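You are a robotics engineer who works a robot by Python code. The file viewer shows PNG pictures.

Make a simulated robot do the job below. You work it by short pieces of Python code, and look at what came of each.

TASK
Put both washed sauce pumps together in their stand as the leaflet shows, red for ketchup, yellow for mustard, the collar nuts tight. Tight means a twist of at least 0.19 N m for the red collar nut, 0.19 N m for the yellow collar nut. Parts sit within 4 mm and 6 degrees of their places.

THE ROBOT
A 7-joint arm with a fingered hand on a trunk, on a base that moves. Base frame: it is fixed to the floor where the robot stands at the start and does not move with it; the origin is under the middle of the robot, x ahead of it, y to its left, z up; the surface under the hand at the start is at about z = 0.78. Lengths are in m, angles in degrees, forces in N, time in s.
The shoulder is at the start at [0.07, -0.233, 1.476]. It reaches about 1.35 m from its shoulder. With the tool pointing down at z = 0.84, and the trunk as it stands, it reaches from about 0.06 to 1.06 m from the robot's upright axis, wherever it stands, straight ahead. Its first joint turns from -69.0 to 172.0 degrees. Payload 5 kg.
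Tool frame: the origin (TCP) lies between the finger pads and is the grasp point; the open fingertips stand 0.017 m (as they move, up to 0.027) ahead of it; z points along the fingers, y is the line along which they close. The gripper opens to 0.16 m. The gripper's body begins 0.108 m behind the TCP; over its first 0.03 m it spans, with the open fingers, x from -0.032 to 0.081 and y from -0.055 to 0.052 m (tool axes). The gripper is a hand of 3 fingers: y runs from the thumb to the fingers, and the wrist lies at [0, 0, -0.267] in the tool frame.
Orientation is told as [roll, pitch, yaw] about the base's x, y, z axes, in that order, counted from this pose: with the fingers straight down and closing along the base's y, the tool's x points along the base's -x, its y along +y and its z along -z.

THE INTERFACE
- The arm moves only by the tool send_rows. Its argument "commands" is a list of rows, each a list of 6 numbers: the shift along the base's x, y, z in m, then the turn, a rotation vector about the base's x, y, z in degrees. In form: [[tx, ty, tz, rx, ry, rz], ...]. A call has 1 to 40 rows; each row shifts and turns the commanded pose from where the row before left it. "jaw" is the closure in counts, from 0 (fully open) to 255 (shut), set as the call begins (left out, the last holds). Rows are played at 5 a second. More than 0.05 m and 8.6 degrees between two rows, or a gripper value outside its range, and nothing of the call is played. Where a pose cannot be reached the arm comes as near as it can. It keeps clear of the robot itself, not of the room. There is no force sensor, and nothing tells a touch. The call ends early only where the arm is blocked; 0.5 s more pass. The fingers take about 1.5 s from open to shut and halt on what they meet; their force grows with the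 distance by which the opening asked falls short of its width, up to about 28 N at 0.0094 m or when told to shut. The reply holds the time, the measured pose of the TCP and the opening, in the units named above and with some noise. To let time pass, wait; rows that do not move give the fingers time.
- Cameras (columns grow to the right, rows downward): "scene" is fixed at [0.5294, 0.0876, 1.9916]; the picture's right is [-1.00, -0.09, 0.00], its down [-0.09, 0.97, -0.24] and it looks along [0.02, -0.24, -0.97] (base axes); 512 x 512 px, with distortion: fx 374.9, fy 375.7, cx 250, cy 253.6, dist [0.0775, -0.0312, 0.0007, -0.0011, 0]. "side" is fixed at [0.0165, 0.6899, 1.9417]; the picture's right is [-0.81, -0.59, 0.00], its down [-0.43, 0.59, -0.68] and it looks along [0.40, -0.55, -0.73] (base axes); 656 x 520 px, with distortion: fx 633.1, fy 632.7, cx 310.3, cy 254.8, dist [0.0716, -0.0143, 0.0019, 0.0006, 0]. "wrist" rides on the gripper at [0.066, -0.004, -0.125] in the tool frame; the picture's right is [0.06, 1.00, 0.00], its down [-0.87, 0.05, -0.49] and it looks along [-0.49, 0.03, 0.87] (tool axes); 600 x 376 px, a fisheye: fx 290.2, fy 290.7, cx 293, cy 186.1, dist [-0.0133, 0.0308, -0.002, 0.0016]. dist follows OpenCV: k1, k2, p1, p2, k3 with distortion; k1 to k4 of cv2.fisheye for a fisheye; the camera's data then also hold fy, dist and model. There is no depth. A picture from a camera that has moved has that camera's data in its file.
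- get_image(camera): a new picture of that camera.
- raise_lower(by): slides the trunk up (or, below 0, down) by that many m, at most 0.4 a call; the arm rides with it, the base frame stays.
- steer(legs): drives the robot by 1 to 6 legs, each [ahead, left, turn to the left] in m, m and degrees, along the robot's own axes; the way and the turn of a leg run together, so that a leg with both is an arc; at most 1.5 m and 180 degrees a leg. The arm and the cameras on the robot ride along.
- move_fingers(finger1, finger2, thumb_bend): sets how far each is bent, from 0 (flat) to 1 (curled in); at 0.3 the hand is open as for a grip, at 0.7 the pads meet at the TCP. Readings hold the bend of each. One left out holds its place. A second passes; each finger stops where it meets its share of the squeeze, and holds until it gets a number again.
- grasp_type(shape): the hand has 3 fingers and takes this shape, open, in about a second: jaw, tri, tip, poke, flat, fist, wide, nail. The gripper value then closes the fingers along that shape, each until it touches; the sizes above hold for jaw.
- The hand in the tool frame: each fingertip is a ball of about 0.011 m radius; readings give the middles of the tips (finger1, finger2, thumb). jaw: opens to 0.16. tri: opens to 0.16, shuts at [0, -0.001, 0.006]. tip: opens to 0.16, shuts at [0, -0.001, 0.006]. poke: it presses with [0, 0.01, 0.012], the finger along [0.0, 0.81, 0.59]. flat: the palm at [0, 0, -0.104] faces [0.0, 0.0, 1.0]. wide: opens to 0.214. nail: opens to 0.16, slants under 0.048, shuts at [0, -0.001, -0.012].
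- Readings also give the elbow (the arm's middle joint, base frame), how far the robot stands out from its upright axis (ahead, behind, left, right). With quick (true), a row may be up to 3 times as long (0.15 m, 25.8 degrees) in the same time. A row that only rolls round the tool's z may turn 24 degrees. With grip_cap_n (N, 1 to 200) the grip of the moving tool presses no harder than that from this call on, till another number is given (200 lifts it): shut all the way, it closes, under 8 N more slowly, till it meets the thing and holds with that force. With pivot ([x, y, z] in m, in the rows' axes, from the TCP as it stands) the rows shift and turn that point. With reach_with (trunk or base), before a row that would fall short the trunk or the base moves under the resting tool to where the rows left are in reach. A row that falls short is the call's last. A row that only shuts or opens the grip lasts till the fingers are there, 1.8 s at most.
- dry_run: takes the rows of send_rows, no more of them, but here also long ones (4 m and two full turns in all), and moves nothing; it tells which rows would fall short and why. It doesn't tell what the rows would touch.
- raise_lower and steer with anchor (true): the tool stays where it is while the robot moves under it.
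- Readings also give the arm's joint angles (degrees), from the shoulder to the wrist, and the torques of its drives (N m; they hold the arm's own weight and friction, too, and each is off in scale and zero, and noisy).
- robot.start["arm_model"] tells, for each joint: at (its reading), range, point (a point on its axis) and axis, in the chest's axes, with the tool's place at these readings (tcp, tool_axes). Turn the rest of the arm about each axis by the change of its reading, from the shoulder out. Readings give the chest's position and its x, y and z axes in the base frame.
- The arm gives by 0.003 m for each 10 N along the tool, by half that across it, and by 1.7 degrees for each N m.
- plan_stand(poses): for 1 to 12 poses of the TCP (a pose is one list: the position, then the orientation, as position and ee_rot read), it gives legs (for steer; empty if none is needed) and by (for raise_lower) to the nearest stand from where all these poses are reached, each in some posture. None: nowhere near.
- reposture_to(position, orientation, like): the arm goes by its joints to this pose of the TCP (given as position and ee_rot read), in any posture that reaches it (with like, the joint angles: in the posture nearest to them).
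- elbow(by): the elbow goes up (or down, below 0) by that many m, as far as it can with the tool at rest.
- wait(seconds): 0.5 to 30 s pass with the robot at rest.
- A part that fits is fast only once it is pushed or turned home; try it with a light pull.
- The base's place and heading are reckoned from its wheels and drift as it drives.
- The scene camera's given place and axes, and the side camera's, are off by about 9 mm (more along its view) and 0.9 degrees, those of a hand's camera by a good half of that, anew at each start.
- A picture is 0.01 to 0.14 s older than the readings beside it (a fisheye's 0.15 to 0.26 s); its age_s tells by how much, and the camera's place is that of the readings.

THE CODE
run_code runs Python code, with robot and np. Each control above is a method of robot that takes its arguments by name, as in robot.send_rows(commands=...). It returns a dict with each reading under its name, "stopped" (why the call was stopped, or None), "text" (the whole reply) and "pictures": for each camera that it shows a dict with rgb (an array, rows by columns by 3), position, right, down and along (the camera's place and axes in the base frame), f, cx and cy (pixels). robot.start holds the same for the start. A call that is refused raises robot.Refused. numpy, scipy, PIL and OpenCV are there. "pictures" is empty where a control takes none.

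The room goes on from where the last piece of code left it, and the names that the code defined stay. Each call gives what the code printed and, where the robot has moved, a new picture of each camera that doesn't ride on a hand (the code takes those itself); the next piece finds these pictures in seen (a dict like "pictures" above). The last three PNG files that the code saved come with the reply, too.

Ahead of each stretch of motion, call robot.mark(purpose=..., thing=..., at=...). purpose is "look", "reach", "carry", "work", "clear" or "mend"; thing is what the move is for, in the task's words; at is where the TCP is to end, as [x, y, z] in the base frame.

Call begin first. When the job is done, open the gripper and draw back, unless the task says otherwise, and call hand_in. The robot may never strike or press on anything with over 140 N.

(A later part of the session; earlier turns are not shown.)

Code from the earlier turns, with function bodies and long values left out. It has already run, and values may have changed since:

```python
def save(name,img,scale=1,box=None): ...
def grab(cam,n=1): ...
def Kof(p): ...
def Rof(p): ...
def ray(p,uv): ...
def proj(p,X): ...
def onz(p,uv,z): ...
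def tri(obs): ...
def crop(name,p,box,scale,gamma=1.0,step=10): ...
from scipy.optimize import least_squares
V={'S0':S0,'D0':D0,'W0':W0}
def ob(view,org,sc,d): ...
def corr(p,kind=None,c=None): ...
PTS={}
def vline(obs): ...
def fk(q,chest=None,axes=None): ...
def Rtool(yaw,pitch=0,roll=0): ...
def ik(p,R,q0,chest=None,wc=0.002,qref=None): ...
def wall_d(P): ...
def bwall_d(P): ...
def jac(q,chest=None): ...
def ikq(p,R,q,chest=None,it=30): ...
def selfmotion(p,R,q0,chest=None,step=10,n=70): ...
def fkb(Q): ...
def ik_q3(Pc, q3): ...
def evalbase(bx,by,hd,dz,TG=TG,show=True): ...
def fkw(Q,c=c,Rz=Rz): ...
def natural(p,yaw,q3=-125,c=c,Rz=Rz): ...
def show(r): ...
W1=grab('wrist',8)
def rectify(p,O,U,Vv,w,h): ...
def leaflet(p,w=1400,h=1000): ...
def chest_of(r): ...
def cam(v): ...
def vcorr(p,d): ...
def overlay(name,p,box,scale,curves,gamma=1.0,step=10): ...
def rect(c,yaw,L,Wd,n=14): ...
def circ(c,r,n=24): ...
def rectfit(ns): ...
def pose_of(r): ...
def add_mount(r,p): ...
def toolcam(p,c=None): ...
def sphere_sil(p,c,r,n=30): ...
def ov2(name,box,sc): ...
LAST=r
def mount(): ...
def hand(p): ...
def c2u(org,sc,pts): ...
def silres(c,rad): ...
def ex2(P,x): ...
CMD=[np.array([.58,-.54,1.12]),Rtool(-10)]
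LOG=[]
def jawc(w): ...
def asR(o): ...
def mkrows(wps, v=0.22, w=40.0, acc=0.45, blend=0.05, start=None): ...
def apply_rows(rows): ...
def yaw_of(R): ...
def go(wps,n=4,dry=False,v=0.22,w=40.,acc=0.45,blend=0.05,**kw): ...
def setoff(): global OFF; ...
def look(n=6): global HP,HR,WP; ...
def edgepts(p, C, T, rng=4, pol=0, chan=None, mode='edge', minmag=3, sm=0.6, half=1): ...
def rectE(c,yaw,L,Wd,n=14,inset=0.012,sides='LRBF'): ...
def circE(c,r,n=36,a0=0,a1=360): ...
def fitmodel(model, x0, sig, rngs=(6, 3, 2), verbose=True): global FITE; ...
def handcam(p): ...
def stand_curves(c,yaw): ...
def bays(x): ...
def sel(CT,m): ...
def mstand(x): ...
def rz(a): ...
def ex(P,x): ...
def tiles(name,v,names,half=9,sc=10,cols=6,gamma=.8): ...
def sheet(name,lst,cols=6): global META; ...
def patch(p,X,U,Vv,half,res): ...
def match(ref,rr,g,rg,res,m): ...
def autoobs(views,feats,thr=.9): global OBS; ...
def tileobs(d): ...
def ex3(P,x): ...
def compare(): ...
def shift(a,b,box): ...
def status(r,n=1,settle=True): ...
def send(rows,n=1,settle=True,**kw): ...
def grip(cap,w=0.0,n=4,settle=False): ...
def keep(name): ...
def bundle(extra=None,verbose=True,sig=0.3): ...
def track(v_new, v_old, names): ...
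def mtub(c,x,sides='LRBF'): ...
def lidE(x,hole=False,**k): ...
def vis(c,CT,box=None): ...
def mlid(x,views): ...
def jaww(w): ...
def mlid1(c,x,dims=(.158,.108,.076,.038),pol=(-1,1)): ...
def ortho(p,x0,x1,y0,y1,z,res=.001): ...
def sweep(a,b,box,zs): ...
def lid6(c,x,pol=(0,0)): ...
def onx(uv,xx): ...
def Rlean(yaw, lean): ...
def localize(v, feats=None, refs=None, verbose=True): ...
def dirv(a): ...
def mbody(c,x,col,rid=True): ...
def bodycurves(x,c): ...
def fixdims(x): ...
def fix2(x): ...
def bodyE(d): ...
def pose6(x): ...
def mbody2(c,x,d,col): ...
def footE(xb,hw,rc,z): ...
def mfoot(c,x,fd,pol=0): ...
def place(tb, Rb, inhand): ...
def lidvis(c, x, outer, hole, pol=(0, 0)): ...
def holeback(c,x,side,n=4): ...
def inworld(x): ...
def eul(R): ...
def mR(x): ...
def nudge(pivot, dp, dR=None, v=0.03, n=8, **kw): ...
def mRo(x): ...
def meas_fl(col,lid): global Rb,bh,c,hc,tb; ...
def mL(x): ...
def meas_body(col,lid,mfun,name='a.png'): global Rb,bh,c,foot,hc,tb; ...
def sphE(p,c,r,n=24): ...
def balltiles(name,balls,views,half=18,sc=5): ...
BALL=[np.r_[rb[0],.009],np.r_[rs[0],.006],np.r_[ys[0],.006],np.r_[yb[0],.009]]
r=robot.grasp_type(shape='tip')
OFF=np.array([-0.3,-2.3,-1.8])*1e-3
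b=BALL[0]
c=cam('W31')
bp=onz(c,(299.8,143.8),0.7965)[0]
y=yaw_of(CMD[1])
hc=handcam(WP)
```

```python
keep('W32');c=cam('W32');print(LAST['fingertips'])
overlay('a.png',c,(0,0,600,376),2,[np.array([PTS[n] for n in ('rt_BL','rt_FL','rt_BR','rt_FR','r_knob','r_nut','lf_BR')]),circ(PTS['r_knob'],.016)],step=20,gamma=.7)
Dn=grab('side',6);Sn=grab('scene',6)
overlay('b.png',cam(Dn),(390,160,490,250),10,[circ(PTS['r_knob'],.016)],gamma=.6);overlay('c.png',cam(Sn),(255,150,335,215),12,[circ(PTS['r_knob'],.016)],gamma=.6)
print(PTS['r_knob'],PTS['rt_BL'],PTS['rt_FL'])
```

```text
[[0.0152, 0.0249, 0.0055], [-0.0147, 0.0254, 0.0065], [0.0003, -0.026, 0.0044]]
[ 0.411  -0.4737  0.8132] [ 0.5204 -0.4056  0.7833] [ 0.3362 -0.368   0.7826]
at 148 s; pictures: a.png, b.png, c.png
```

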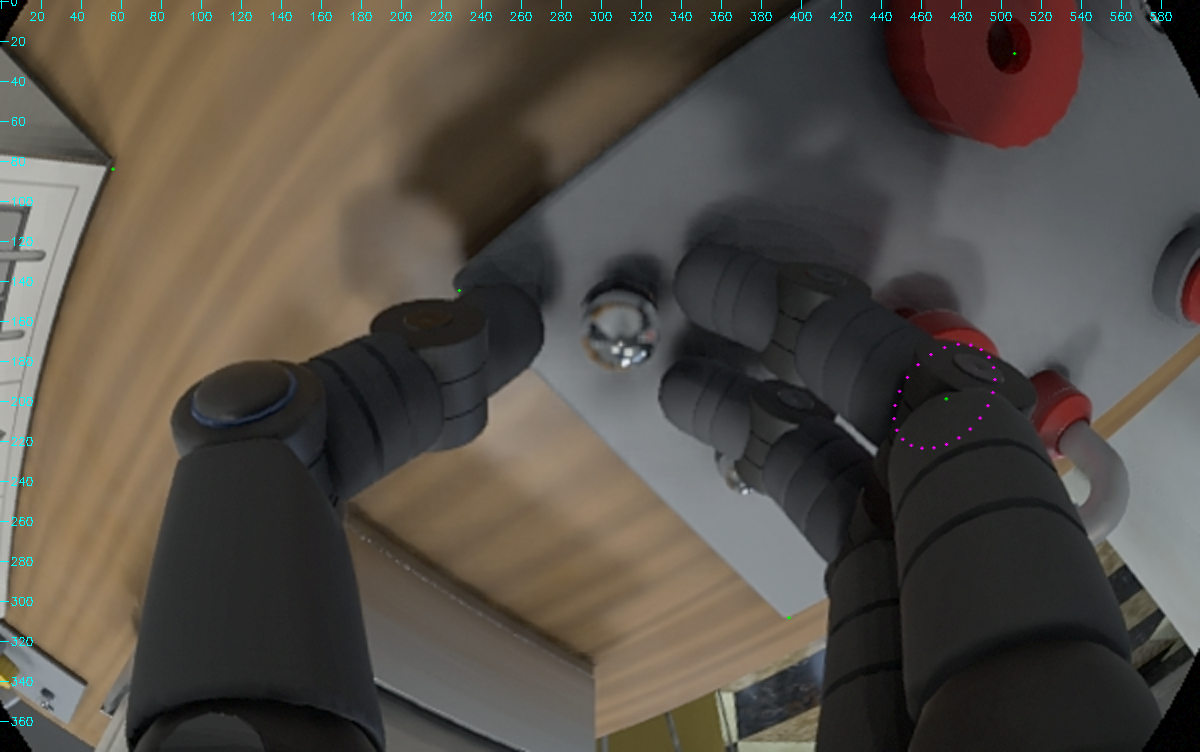

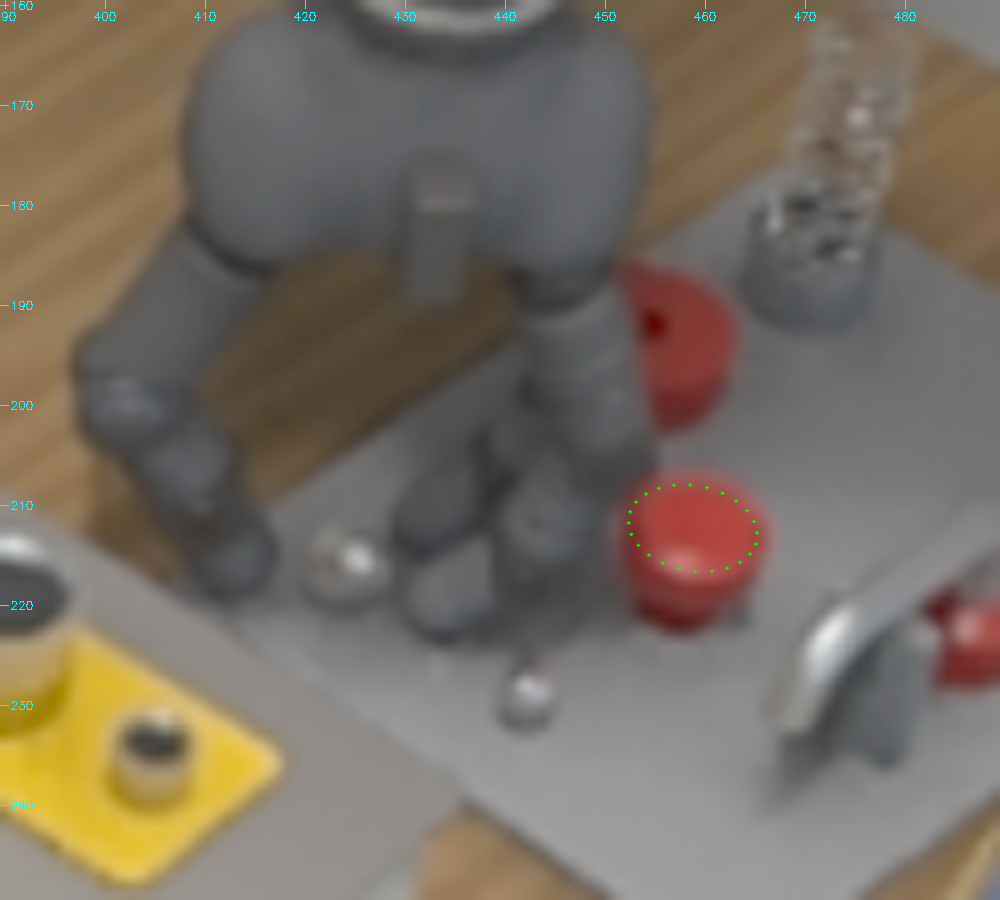

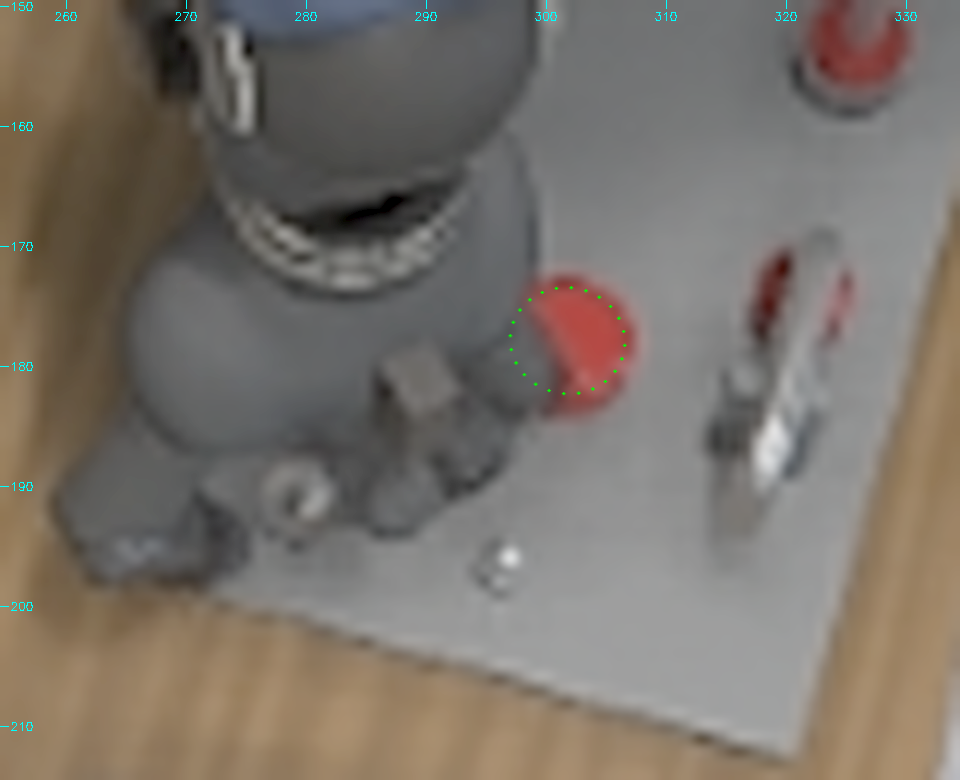

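```python
def gfeat(q,i):
    P,R,pts,ax=fkb(np.array([q],float));pts=pts[0];ax=ax[0];P=P[0];w=np.cross([0,0,1.],ax[i])  # torque of a weight at r: w.(r-p)
    f=[w@(pts[j]-pts[i]) for j in (2,3,4) if j>i]+[w@(P-pts[max(i,4)])]+[w@ax[j] *.05 for j in range(i+1,7)]+list(.02*(w@R[0][:,:2]))
    return np.array(f+[1.])
def jacw(q):
    P,R,pts,ax=fkb(np.array([q],float));A=np.array(LAST['chest axes']).T
    return np.r_[A@np.cross(ax[0],P[0]-pts[0]).T,A@ax[0].T]
GM={}
def fitgrav():
    Q=[l['q'] for l in LOG];Tq=np.array([l['tq'] for l in LOG])
    for i in range(7):
        F=np.array([gfeat(q,i) for q in Q]);s=least_squares(lambda x:np.r_[(F@x-Tq[:,i])/(.6 if i<4 else .1),x/60],np.zeros(F.shape[1]),loss='cauchy');GM[i]=s.x
    Rr=np.array([tres(l['q'],l['tq']) for l in LOG]);print('robust sd',1.48*np.median(np.abs(Rr),0));return Rr
def tres(q,tq): return np.array(tq)-np.array([gfeat(q,i)@GM[i] for i in range(7)])
def force(q,tq):
    r=tres(q,tq);J=jacw(q)[:3].T;sd=np.array([.8,.8,.7,.6,.12,.12,.1])
    F=np.linalg.solve((J/sd[:,None]).T@(J/sd[:,None])+np.eye(3)/400,(J/sd[:,None]).T@(-r/sd));return F
Rr=fitgrav()
for l,r_ in list(zip(LOG,Rr))[-42:]: print(l['hp'].round(3),'dz %.1f %.1f'%((l['hp']-l['cmd'])[2]*1000,(l['rep']-l['cmd'])[2]*1000),r_.round(1),'F',force(l['q'],l['tq']).round(1))
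```

```text
robust sd [0.8405 0.4513 0.7701 0.3372 0.1108 0.1057 0.0523]
[0.498 0.076 0.794] dz -1.3 -1.0 [ 1.7  0.1  0.5  0.1 -0.   0.  -0. ] F [ 0.   0.1 -2.5]
[0.497 0.077 0.796] dz 1.0 0.9 [-0.4  0.2  0.2  0.   0.1  0.1  0. ] F [ 0.2 -0.3  0.4]
[0.497 0.077 0.796] dz 1.0 0.9 [-0.8  0.3 -0.9  0.1  0.3 -0.1  0. ] F [-0.3 -0.7  2.5]
[0.497 0.076 0.821] dz -0.6 0.6 [ 2.2 -1.1  0.9 -0.7 -0.1 -0.   0.1] F [-0.4  0.2 -2.7]
[ 0.465 -0.238  0.921] dz -2.1 -1.0 [ 1.4  0.   1.1  0.7 -0.  -0.1 -0.1] F [-0.   0.1 -3.4]
[ 0.465 -0.238  0.906] dz -1.5 0.2 [ 0.1 -0.   0.5 -0.3 -0.   0.1 -0. ] F [ 0.2 -0.  -0.7]
[ 0.465 -0.238  0.906] dz -1.2 0.5 [-0.5  0.1 -0.2  0.6  0.1 -0.  -0.1] F [-0.  -0.2  0.6]
[0.497 0.27  0.841] dz -0.3 0.4 [-0.2 -0.6 -0.   0.3 -0.  -0.   0.1] F [ 0.1 -0.  -0.1]
[0.497 0.272 0.794] dz -1.6 1.9 [ 1.  -0.1  0.2 -0.1  0.2 -0.1  0. ] F [-0.4 -0.4 -0.8]
[0.499 0.273 0.795] dz -0.8 1.7 [-2.5  0.5 -1.  -0.6  0.2  0.2 -0.1] F [ 0.7 -0.4  4.2]
[ 0.48  -0.127  0.922] dz -2.1 1.2 [-0.6 -0.5  0.3  0.1  0.1  0.1  0. ] F [ 0.3 -0.5  0.3]
[0.506 0.269 0.832] dz -3.9 -1.5 [ 0.2 -0.7  0.1  0.8 -0.   0.1  0. ] F [ 0.4  0.1 -1.1]
[0.505 0.269 0.795] dz -1.9 -0.6 [ 0.7  0.9 -0.1 -0.3  0.   0.  -0. ] F [-0.1  0.1 -0.3]
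[0.506 0.269 0.796] dz -0.9 0.1 [-1.9 -0.3 -0.5  0.1  0.2  0.1 -0. ] F [ 0.6 -0.5  2.4]
[0.507 0.269 0.821] dz -2.2 -1.4 [ 1.  -1.5  0.8 -0.1 -0.1 -0.2  0.1] F [-0.6 -0.  -1.8]
[ 0.481 -0.127  0.923] dz -1.1 0.2 [ 0.4 -0.2  0.1  0.1  0.1 -0.   0. ] F [-0.1 -0.2 -0.5]
[ 0.481 -0.126  0.907] dz 0.7 0.4 [-0.3  0.8 -1.3  0.2 -0.2 -0.   0. ] F [0.4 0.6 1. ]
[ 0.48  -0.127  0.904] dz -1.7 -0.3 [-0.4 -0.4 -0.6 -1.   0.  -0.1  0. ] F [-0.4  0.2  2.1]
[ 0.479 -0.126  0.963] dz -1.1 0.1 [-1.4 -1.1 -0.8 -0.  -0.1  0.  -0. ] F [0.2 0.1 2.5]
[0.822 0.155 0.959] dz -2.3 -1.6 [-0.7 -0.3 -0.2  0.7  0.1 -0.1  0.1] F [-0.3 -0.2  1.2]
[0.82  0.154 0.91 ] dz -2.2 -0.6 [ 0.5  0.8 -0.6 -0.   0.  -0.1 -0. ] F [-0.4  0.2  0.1]
[0.82  0.155 0.91 ] dz -2.4 -0.8 [-0.8  0.1  0.9 -0.3 -0.1  0.1  0.1] F [ 0.3 -0.  -0.1]
[0.818 0.154 1.   ] dz -2.6 -0.9 [ 0.4 -1.3  1.1 -0.5  0.   0.1  0.1] F [ 0.1 -0.4 -1.1]
[ 0.485 -0.243  1.033] dz -1.4 -0.7 [ 0.4  0.6 -0.5  0.7 -0.1 -0.1  0. ] F [ 0.2  0.3 -0. ]
[ 0.485 -0.238  1.026] dz -2.1 -1.6 [ 0.3  0.1  0.7 -0.2  0.   0.2 -0.1] F [ 0.3 -0.3 -1.4]
[ 0.485 -0.239  1.025] dz -2.7 -1.7 [-0.6 -0.1 -0.6  0.2 -0.1 -0.  -0. ] F [0.3 0.2 1.1]
[ 0.486 -0.24   1.014] dz -1.6 -1.6 [ 0.2 -0.2  0.6  0.2 -0.1 -0.   0. ] F [ 0.1  0.1 -1.1]
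[ 0.484 -0.24   0.929] dz -0.7 -1.3 [ 1.5  0.2  0.6  1.  -0.   0.  -0.1] F [ 0.1 -0.1 -2.9]
[ 0.486 -0.241  0.923] dz 0.4 1.7 [-1.7 -0.9 -1.2  0.3  0.5  0.2  0. ] F [-0.1 -1.4  3.9]
[ 0.484 -0.239  0.921] dz -2.9 -0.0 [-0.4 -1.3 -1.6 -0.2  0.3  0.1 -0. ] F [-0.1 -0.7  2.6]
[ 0.484 -0.239  0.921] dz -2.9 -0.9 [ 0.1 -0.3 -1.3  0.1  0.  -0.1 -0. ] F [-0.2  0.2  1.5]
[ 0.388 -0.581  0.958] dz -1.4 -1.1 [-1.9  0.1 -0.8  0.1 -0.1 -0.   0.1] F [0.2 0.  2.7]
[ 0.387 -0.583  0.91 ] dz -2.6 0.0 [ 0.2  0.2 -0.2 -0.1  0.  -0.2 -0. ] F [-0.   0.5  0.1]
[ 0.388 -0.583  0.91 ] dz -2.7 -0.2 [-0.5  1.3  1.  -0.1  0.   0.  -0. ] F [ 0.1  0.  -0.9]
[ 0.5   -0.127  1.034] dz -0.5 2.5 [-0.  -0.2  0.3 -0.  -0.1  0.1 -0. ] F [ 0.3  0.2 -0.7]
[ 0.503 -0.127  1.027] dz -0.9 -0.4 [-0.1  0.2  0.6 -0.1  0.1 -0.1  0. ] F [-0.5  0.  -0.1]
[ 0.502 -0.128  1.014] dz -0.9 0.6 [ 0.3  0.3  0.3  0.1 -0.1  0.1  0. ] F [ 0.3  0.1 -1. ]
[ 0.503 -0.127  0.925] dz 2.8 3.0 [-0.9 -0.2 -2.3 -0.7  0.1 -0.3  0. ] F [-0.8  0.3  4.8]
[ 0.502 -0.127  0.923] dz -1.0 -0.2 [ 0.   0.2 -0.  -0.5  0.2 -0.2  0. ] F [-0.8 -0.   1.1]
[ 0.502 -0.127  0.974] dz -2.3 -0.8 [-1.3 -0.7 -0.9 -0.5 -0.   0.   0. ] F [-0.   0.   2.8]
[ 0.482 -0.428  0.839] dz -1.2 1.5 [ 1.5  0.2  0.3 -0.   0.1 -0.  -0.1] F [-0.3  0.1 -1.6]
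[ 0.486 -0.425  0.805] dz 1.5 3.1 [-4.3  0.2 -4.   0.  -0.1  0.3 -0.1] F [ 0.8 -0.8  8.7]
at 148 s; pictures: none, as the robot has not moved
```

```python
from PIL import Image
p=grab('wrist',4)
Image.fromarray(np.clip(p['rgb'],0,255).astype('uint8')).resize((1200,752),Image.LANCZOS).save('w.png')
p=grab('side',4)
Image.fromarray(np.clip(p['rgb'],0,255).astype('uint8')).resize((1312,1040),Image.LANCZOS).save('s.png')
```

```text
at 148 s; pictures: w.png, s.png
```

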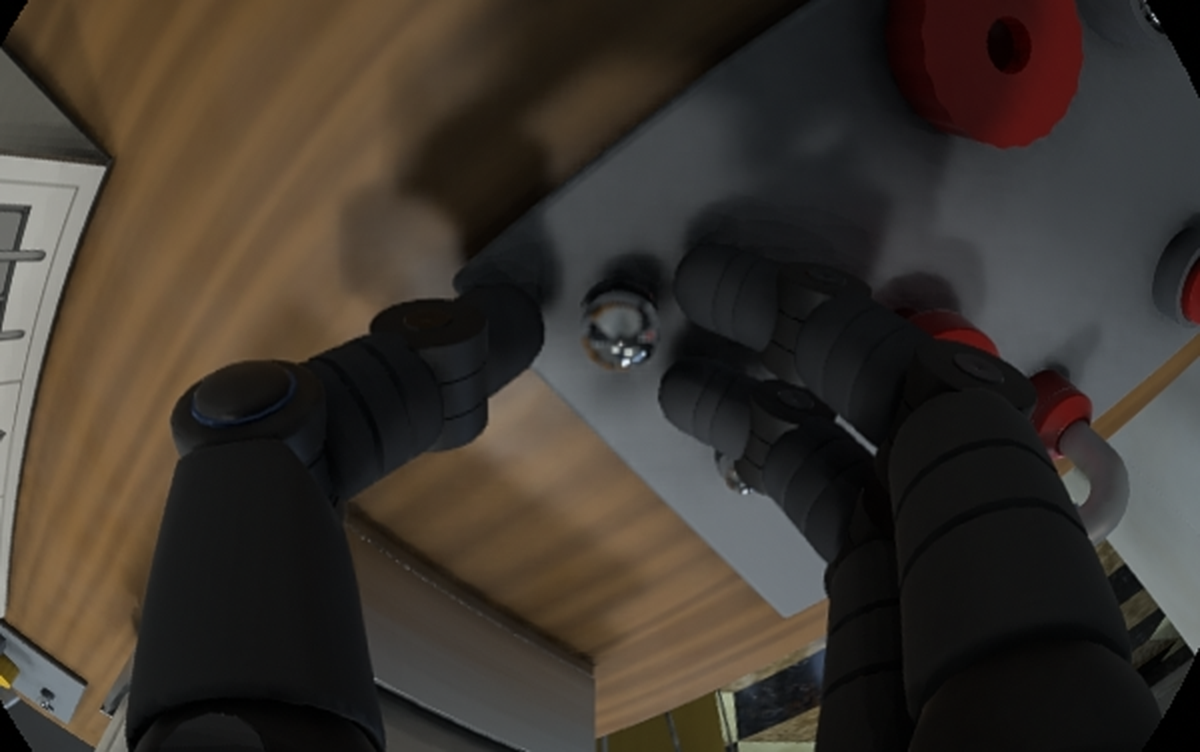

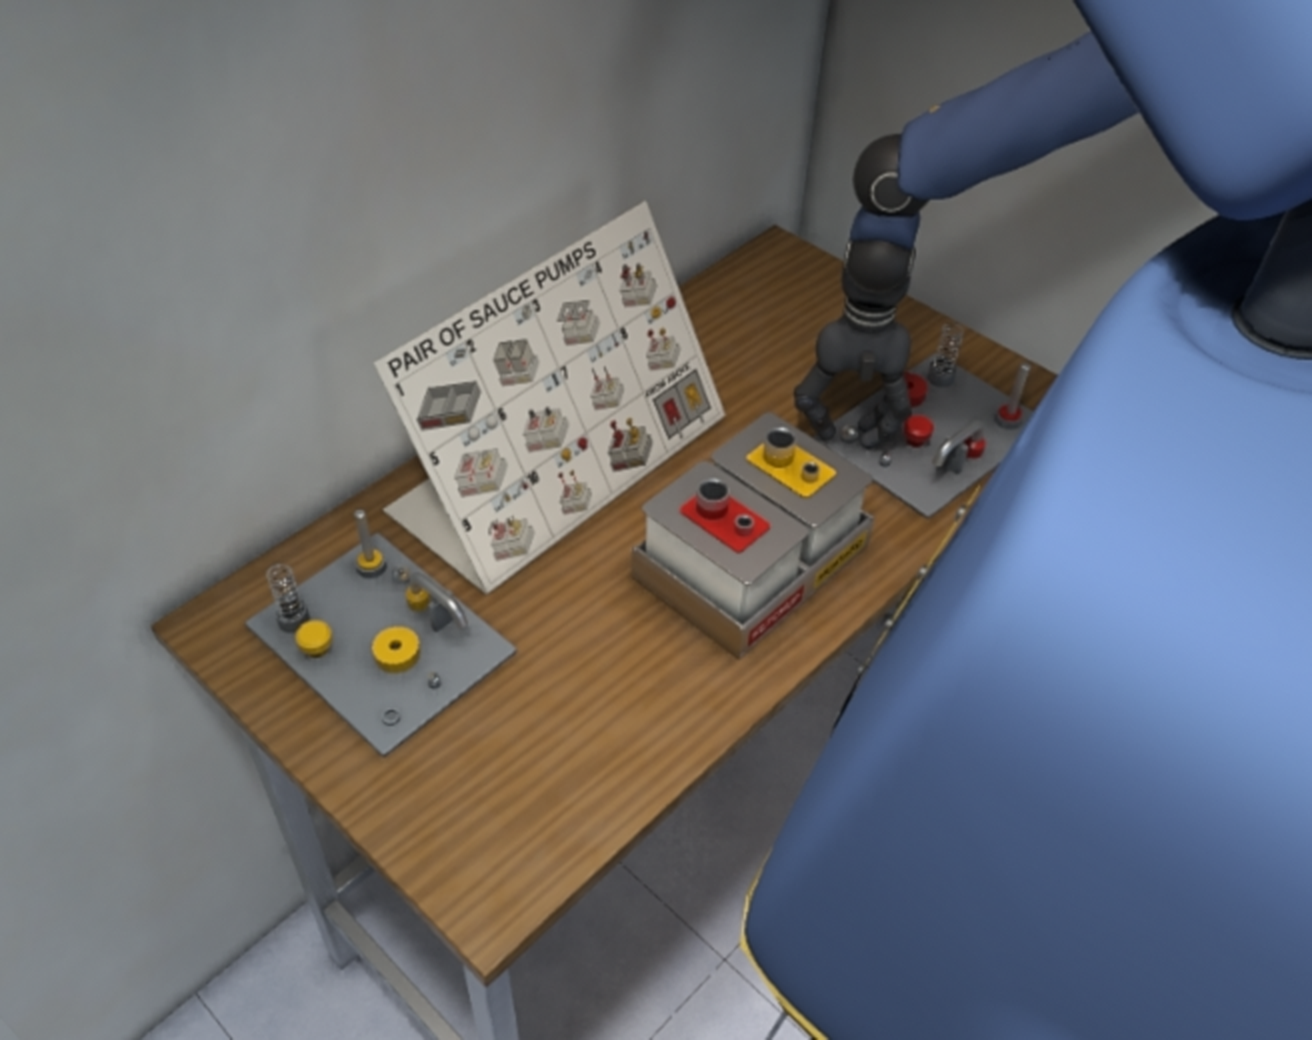

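```python
r=send([[0,0,0.002,0,0,0],[0]*6,[0]*6,[0]*6,[0]*6,[0]*6],4,settle=True,jaw=255,grip_cap_n=6)
print(LAST['text'])
crop('w.png',WP,(220,90,420,260),5,0.7)
```

```text
t 149.9 hand [ 0.4833 -0.4252  0.8051] [ -0.06  -0.13 124.85] | hand-cmd [ 0.  -2.8 -0.1] rep-cmd [-0.9 -0.   1.4] [0.0, -0.2, 124.8] grip 0.0091
   q [84.2, 73.4, -122.9, 102.6, -52.5, -9.6, -103.7] tq [24.67, 4.92, 11.36, -0.91, -0.67, 0.1, -0.4] elbow wall 0.200 
t: 149.9
position: [0.4823, -0.4225, 0.8067]
ee_rot: [0.0, -0.2, 124.8]
grip_width: 0.0091
shape: tip
bend: [0.68, 0.69, 0.67]
fingertips: [[0.0149, 0.015, 0.0061], [-0.016, 0.0118, 0.0056], [0.0004, -0.0153, 0.0046]]
joint angles: [84.2, 73.4, -122.9, 102.6, -52.5, -9.6, -103.7]
joint torques: [24.67, 4.92, 11.36, -0.91, -0.67, 0.1, -0.4]
elbow: [0.1733, -0.5598, 1.4345]
trunk travel left (down, up): [-0.866, 0.074]
robot x, y, heading: [-0.0104, 0.2249, -5.3]
stands out: [0.627, 0.28, 0.28, 0.859]
chest position: [-0.0066, 0.2155, 1.4712]
chest axes: [[0.9956, -0.094, -0.0028], [0.094, 0.9956, 0.0057], [0.0022, -0.006, 1.0]]
at 150 s; pictures: scene, side, w.png
```

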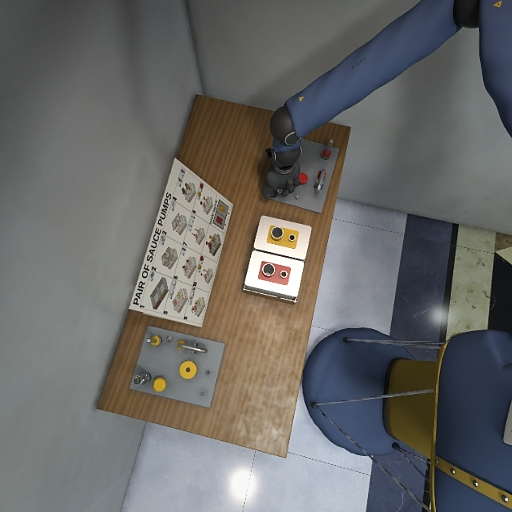

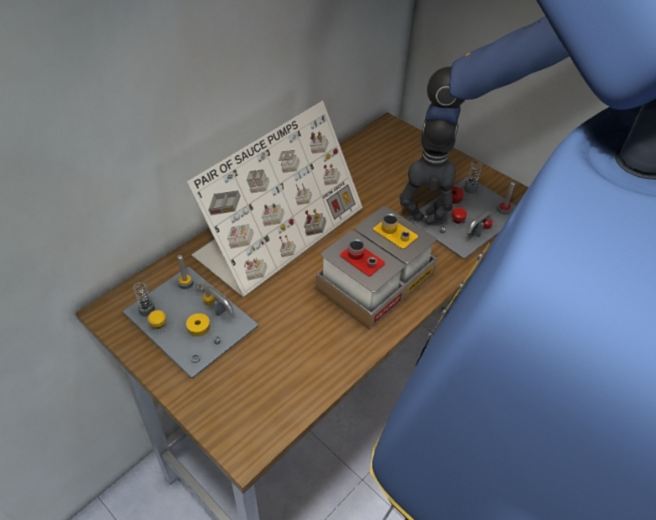

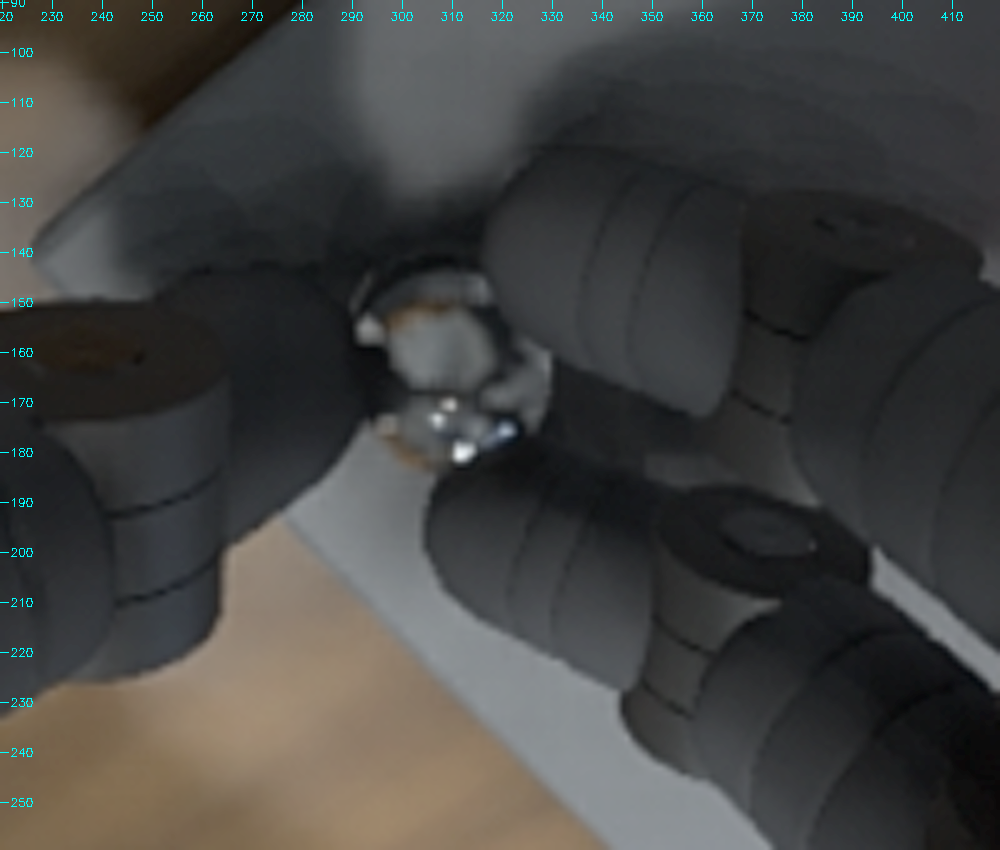

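```python
robot.mark(purpose="carry",thing="big ball for the red pump",at=[0.5015,-0.1265,0.953])
r=send([[0,0,0.004,0,0,0],[0,0,0.008,0,0,0],[0,0,0.008,0,0,0],[0,0,0.008,0,0,0]],4,settle=True)
print(LAST['fingertips'],LAST['grip_width'])
crop('w.png',WP,(220,90,420,260),5,0.7)
```

```text
t 151.6 hand [ 0.4838 -0.4246  0.8309] [  0.07  -0.3  124.93] | hand-cmd [ 0.6 -2.2 -2.4] rep-cmd [-0.2 -0.6 -1.7] [0.2, -0.3, 124.9] grip 0.009
   q [86.0, 74.8, -121.7, 104.5, -55.8, -9.5, -103.1] tq [26.81, 4.22, 14.05, 0.34, -0.14, 0.15, -0.23] elbow wall 0.198 
[[0.0147, 0.0158, 0.0063], [-0.016, 0.0118, 0.0056], [0.0004, -0.0153, 0.0046]] 0.009
at 152 s; pictures: scene, side, w.png
```

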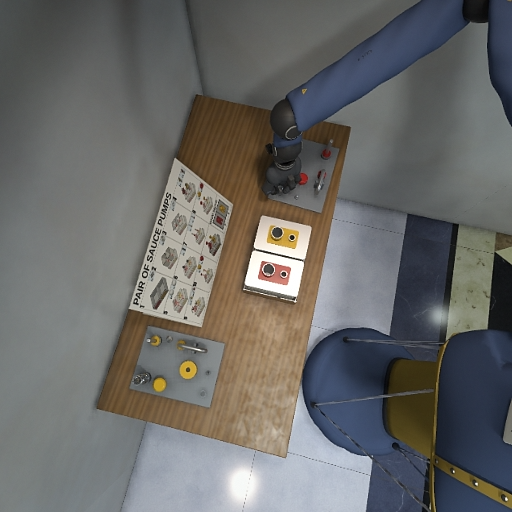

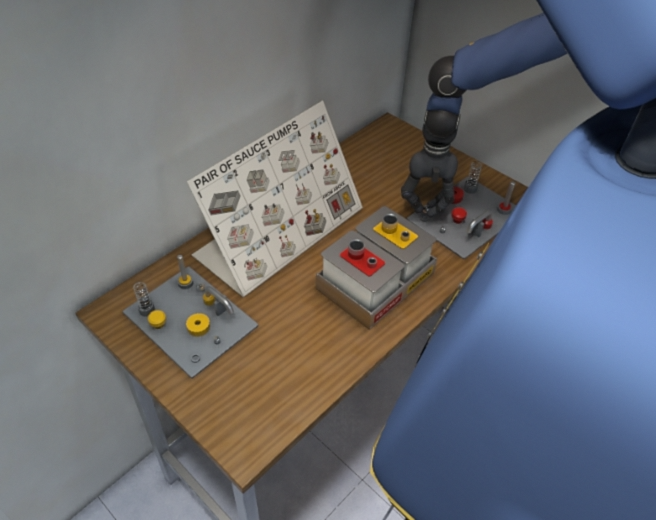

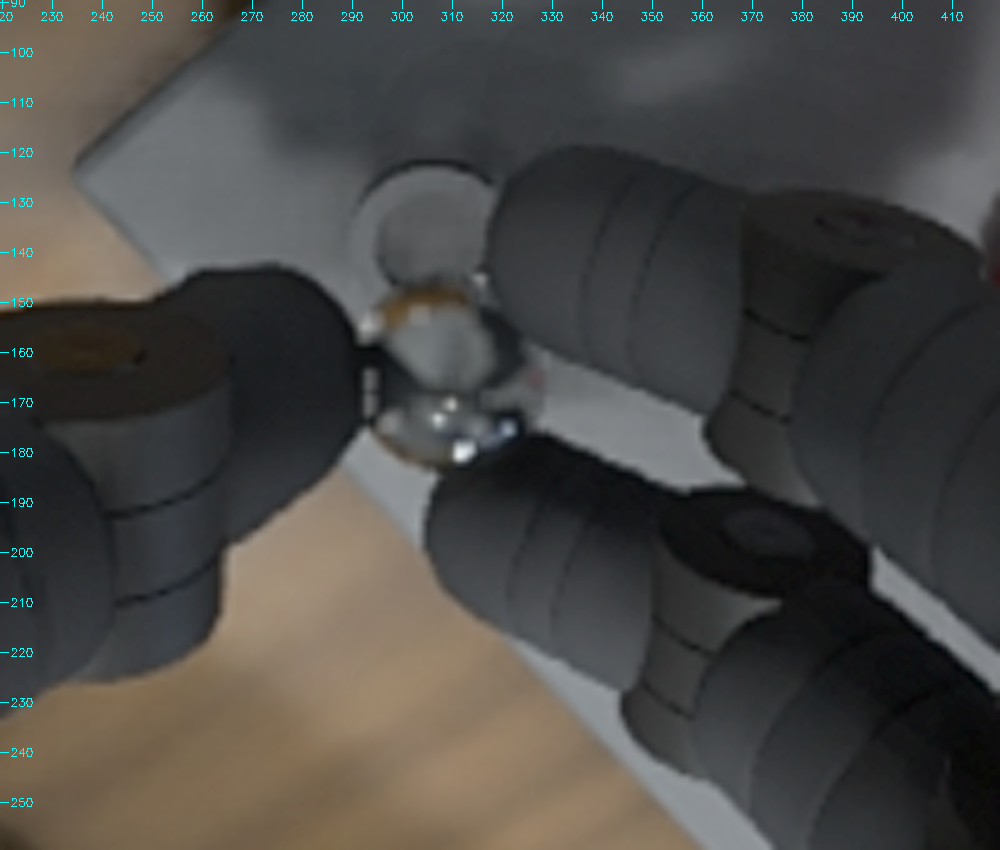

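```python
keep('W33')
setoff(); print(OFF)
OFF=np.array([0,-0.002,-0.0015])
inb=np.array([0,0.002,-0.0085])
yw=100
tgt=np.array([0.5015,-0.1265,0.932+0.025])-rz(yw)@inb
print(tgt)
r=go([((0.484,-0.42,0.985),120),((tgt[0],tgt[1],0.995),yw),(tgt,yw,0.1)],n=6,v=0.2,acc=0.35)
print(LAST['fingertips'],LAST['grip_width'])
keep('W34')
c=cam('W34')
overlay('w.png',c,(220,70,420,240),5,[circ(np.array([0.5015,-0.1265,0.932]),0.0179,48),circ(np.array([0.5015,-0.1265,0.932]),0.0157,48),sphere_sil(c,HP+rz(yw)@inb,0.009)],0.7)
```

```text
[ 0.0006 -0.0022 -0.0024]
[ 0.5035 -0.1262  0.9655]
t 155.5 hand [ 0.5057 -0.126   0.9654] [ -0.08  -0.17 100.05] | hand-cmd [ 2.2 -1.9 -1.6] rep-cmd [ 0.2 -0.4  0.5] [0.0, -0.4, 100.2] grip 0.0081
   q [89.4, 55.9, -111.7, 127.4, -72.2, -13.6, -36.0] tq [34.9, 0.76, 14.25, 1.36, 0.05, 0.07, -0.37] elbow wall 0.293 
[[0.0151, 0.0149, 0.0064], [-0.0146, 0.0126, 0.007], [0.0004, -0.0153, 0.0046]] 0.0081
at 155 s; pictures: scene, side, w.png
```

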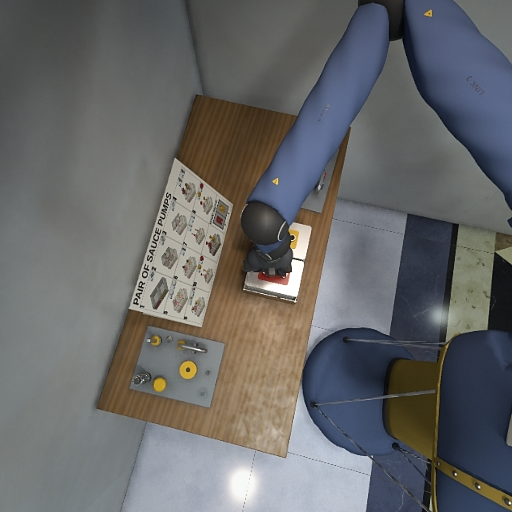

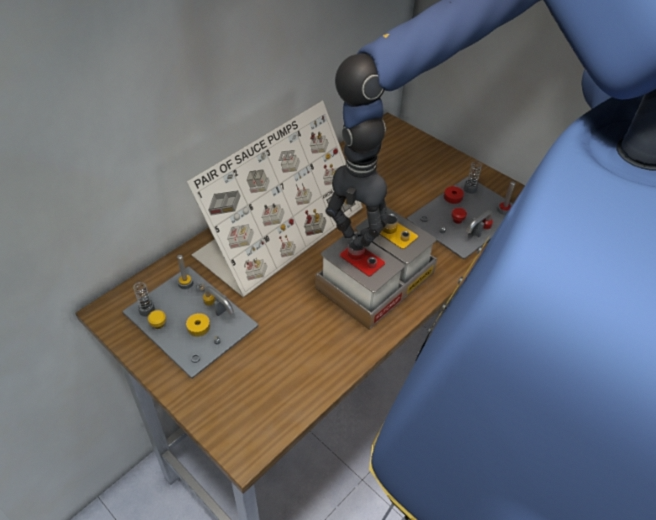

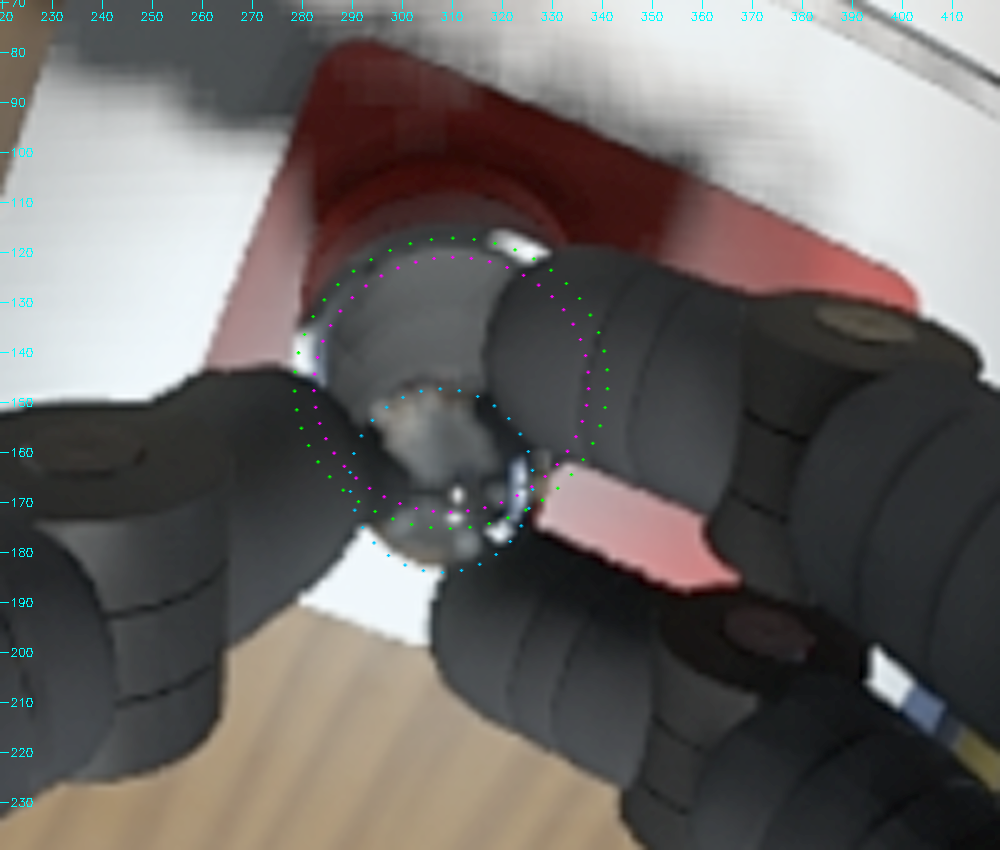

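```python
r=send(mkrows([(CMD[0]+np.array([-0.0022,0.0005,-0.010]),CMD[1])],v=0.04,acc=.2),2,settle=False)
robot.mark(purpose="clear",thing="big ball for the red pump",at=[0.5035,-0.126,0.955])
r=send([[0]*6,[0]*6],4,settle=True,jaw=jawc(0.03))
keep('W35')
c=cam('W35')
overlay('w.png',c,(220,70,420,240),5,[circ(np.array([0.5015,-0.1265,0.932]),0.0179,48),circ(np.array([0.5015,-0.1265,0.932]),0.0157,48)],0.7)
```

```text
t 156.5 hand [ 0.5005 -0.1266  0.9556] [ -0.14  -0.18 100.09] | hand-cmd [-0.7 -2.9 -1.4] rep-cmd [ 0.5 -1.  -0.3] [0.0, -0.4, 100.2] grip 0.0081
   q [88.4, 55.9, -111.9, 127.2, -71.6, -14.7, -36.3] tq [34.29, 1.13, 13.48, 1.73, -0.21, 0.06, -0.38] elbow wall 0.293 
t 158.3 hand [ 0.5005 -0.1266  0.9557] [ -0.12  -0.18 100.08] | hand-cmd [-0.8 -2.9 -1.3] rep-cmd [ 0.5 -0.9 -0.2] [0.0, -0.4, 100.2] grip 0.0279
   q [88.4, 55.9, -111.9, 127.2, -71.6, -14.6, -36.3] tq [34.85, 0.6, 13.82, 1.25, -0.13, 0.2, -0.31] elbow wall 0.293
at 158 s; pictures: scene, side, w.png
```

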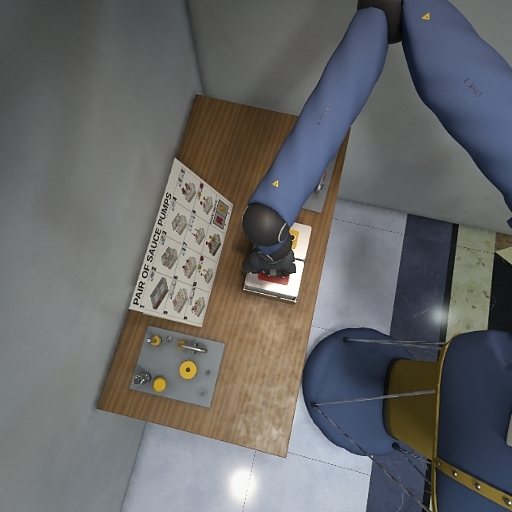

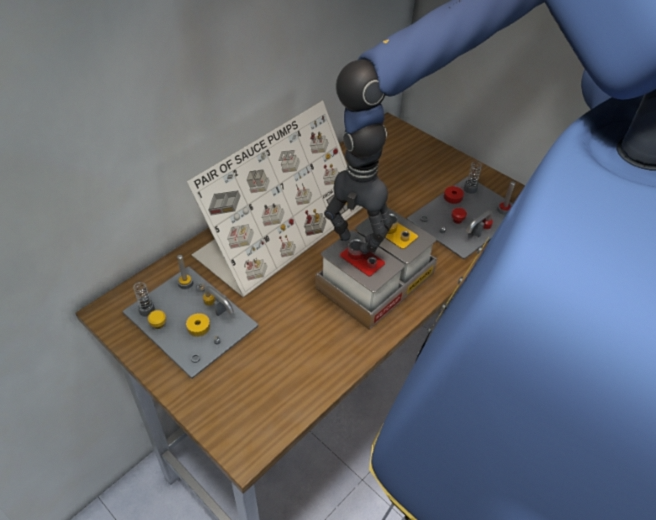

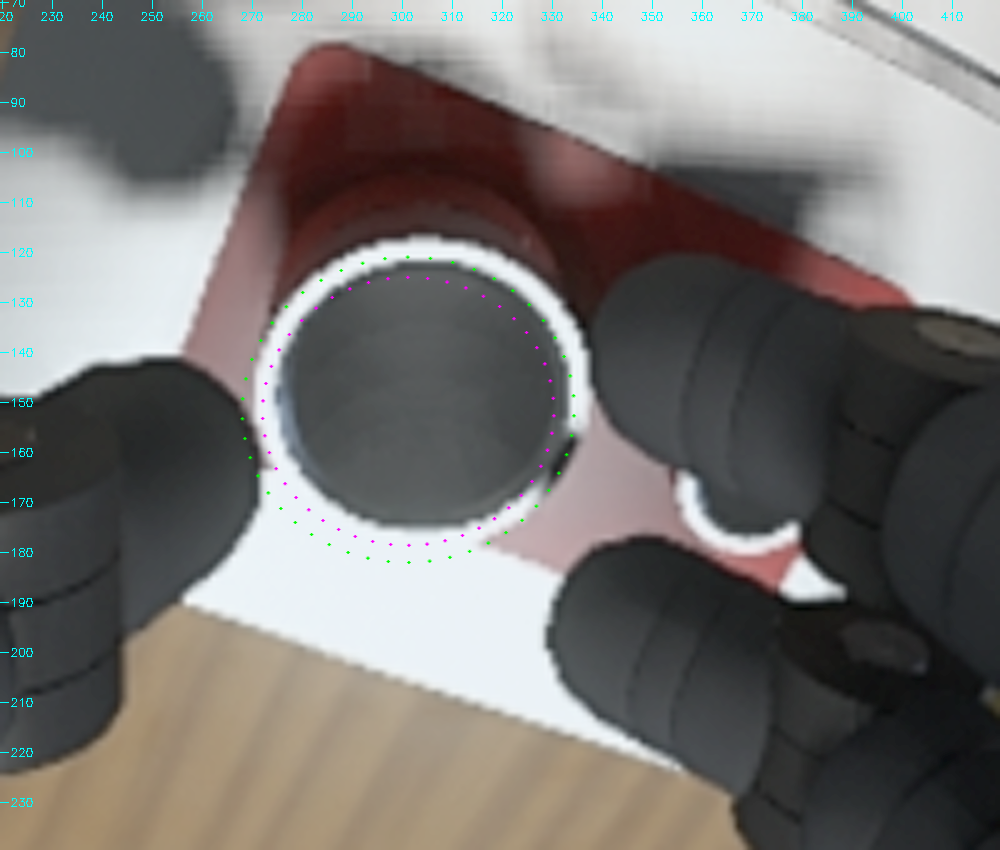

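```python
robot.mark(purpose="clear",thing="big ball for the red pump",at=[0.497,-0.14,0.995])
r=go([((0.5005,-0.128,0.975),100),((0.497,-0.14,0.995),96)],n=1,settle=False)
robot.mark(purpose="reach",thing="small ball for the red pump",at=[0.4229,-0.4153,0.80])
r=robot.grasp_type(shape='nail');print(r['fingertips'],r['bend'],r['grip_width'])
r=go([((0.425,-0.40,0.975),45),((0.4229,-0.4153,0.845),33)],n=6,jaw=jawc(0.024),grip_cap_n=28)
print(LAST['fingertips'],LAST['bend'],LAST['grip_width'])
keep('W36');c=cam('W36')
Image.fromarray(WP['rgb']).resize((1200,752),Image.LANCZOS).save('w0.png')
overlay('w.png',c,(220,70,420,240),5,[sphere_sil(c,np.array(BALL[1][:3]),0.006)],0.7)
```

```text
t 159.5 hand [ 0.4965 -0.1396  0.9955] [-0.19 -0.12 96.19] | hand-cmd [-0.5 -1.6 -1. ] rep-cmd [ 0.3 -0.6  0.6] [-0.1, -0.2, 96.1] grip 0.0276
   q [91.3, 58.5, -110.1, 129.6, -74.7, -11.6, -32.0] tq [33.99, -0.89, 13.85, 0.2, 0.0, 0.29, -0.27] elbow wall 0.280 
[[0.0155, 0.0893, 0.0068], [-0.0148, 0.0879, 0.0072], [0.0004, -0.0905, 0.0065]] [0.31, 0.31, 0.32] 0.1597
t 163.8 hand [ 0.4207 -0.4134  0.8454] [-0.14  0.27 33.18] | hand-cmd [-2.2 -0.1 -1.1] rep-cmd [-1.   1.3  1.1] [-0.1, 0.2, 33.1] grip 0.0236
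   q [79.9, 81.1, -115.1, 111.5, -57.5, -14.1, -11.7] tq [20.76, 8.59, 14.05, 0.29, -0.04, 0.05, -0.23] elbow wall 0.177 
[[0.0153, 0.0234, -0.0109], [-0.0148, 0.0214, -0.0106], [-0.0002, -0.024, -0.0145]] [0.69, 0.7, 0.55] 0.0236
at 164 s; pictures: scene, side, w0.png, w.png
```

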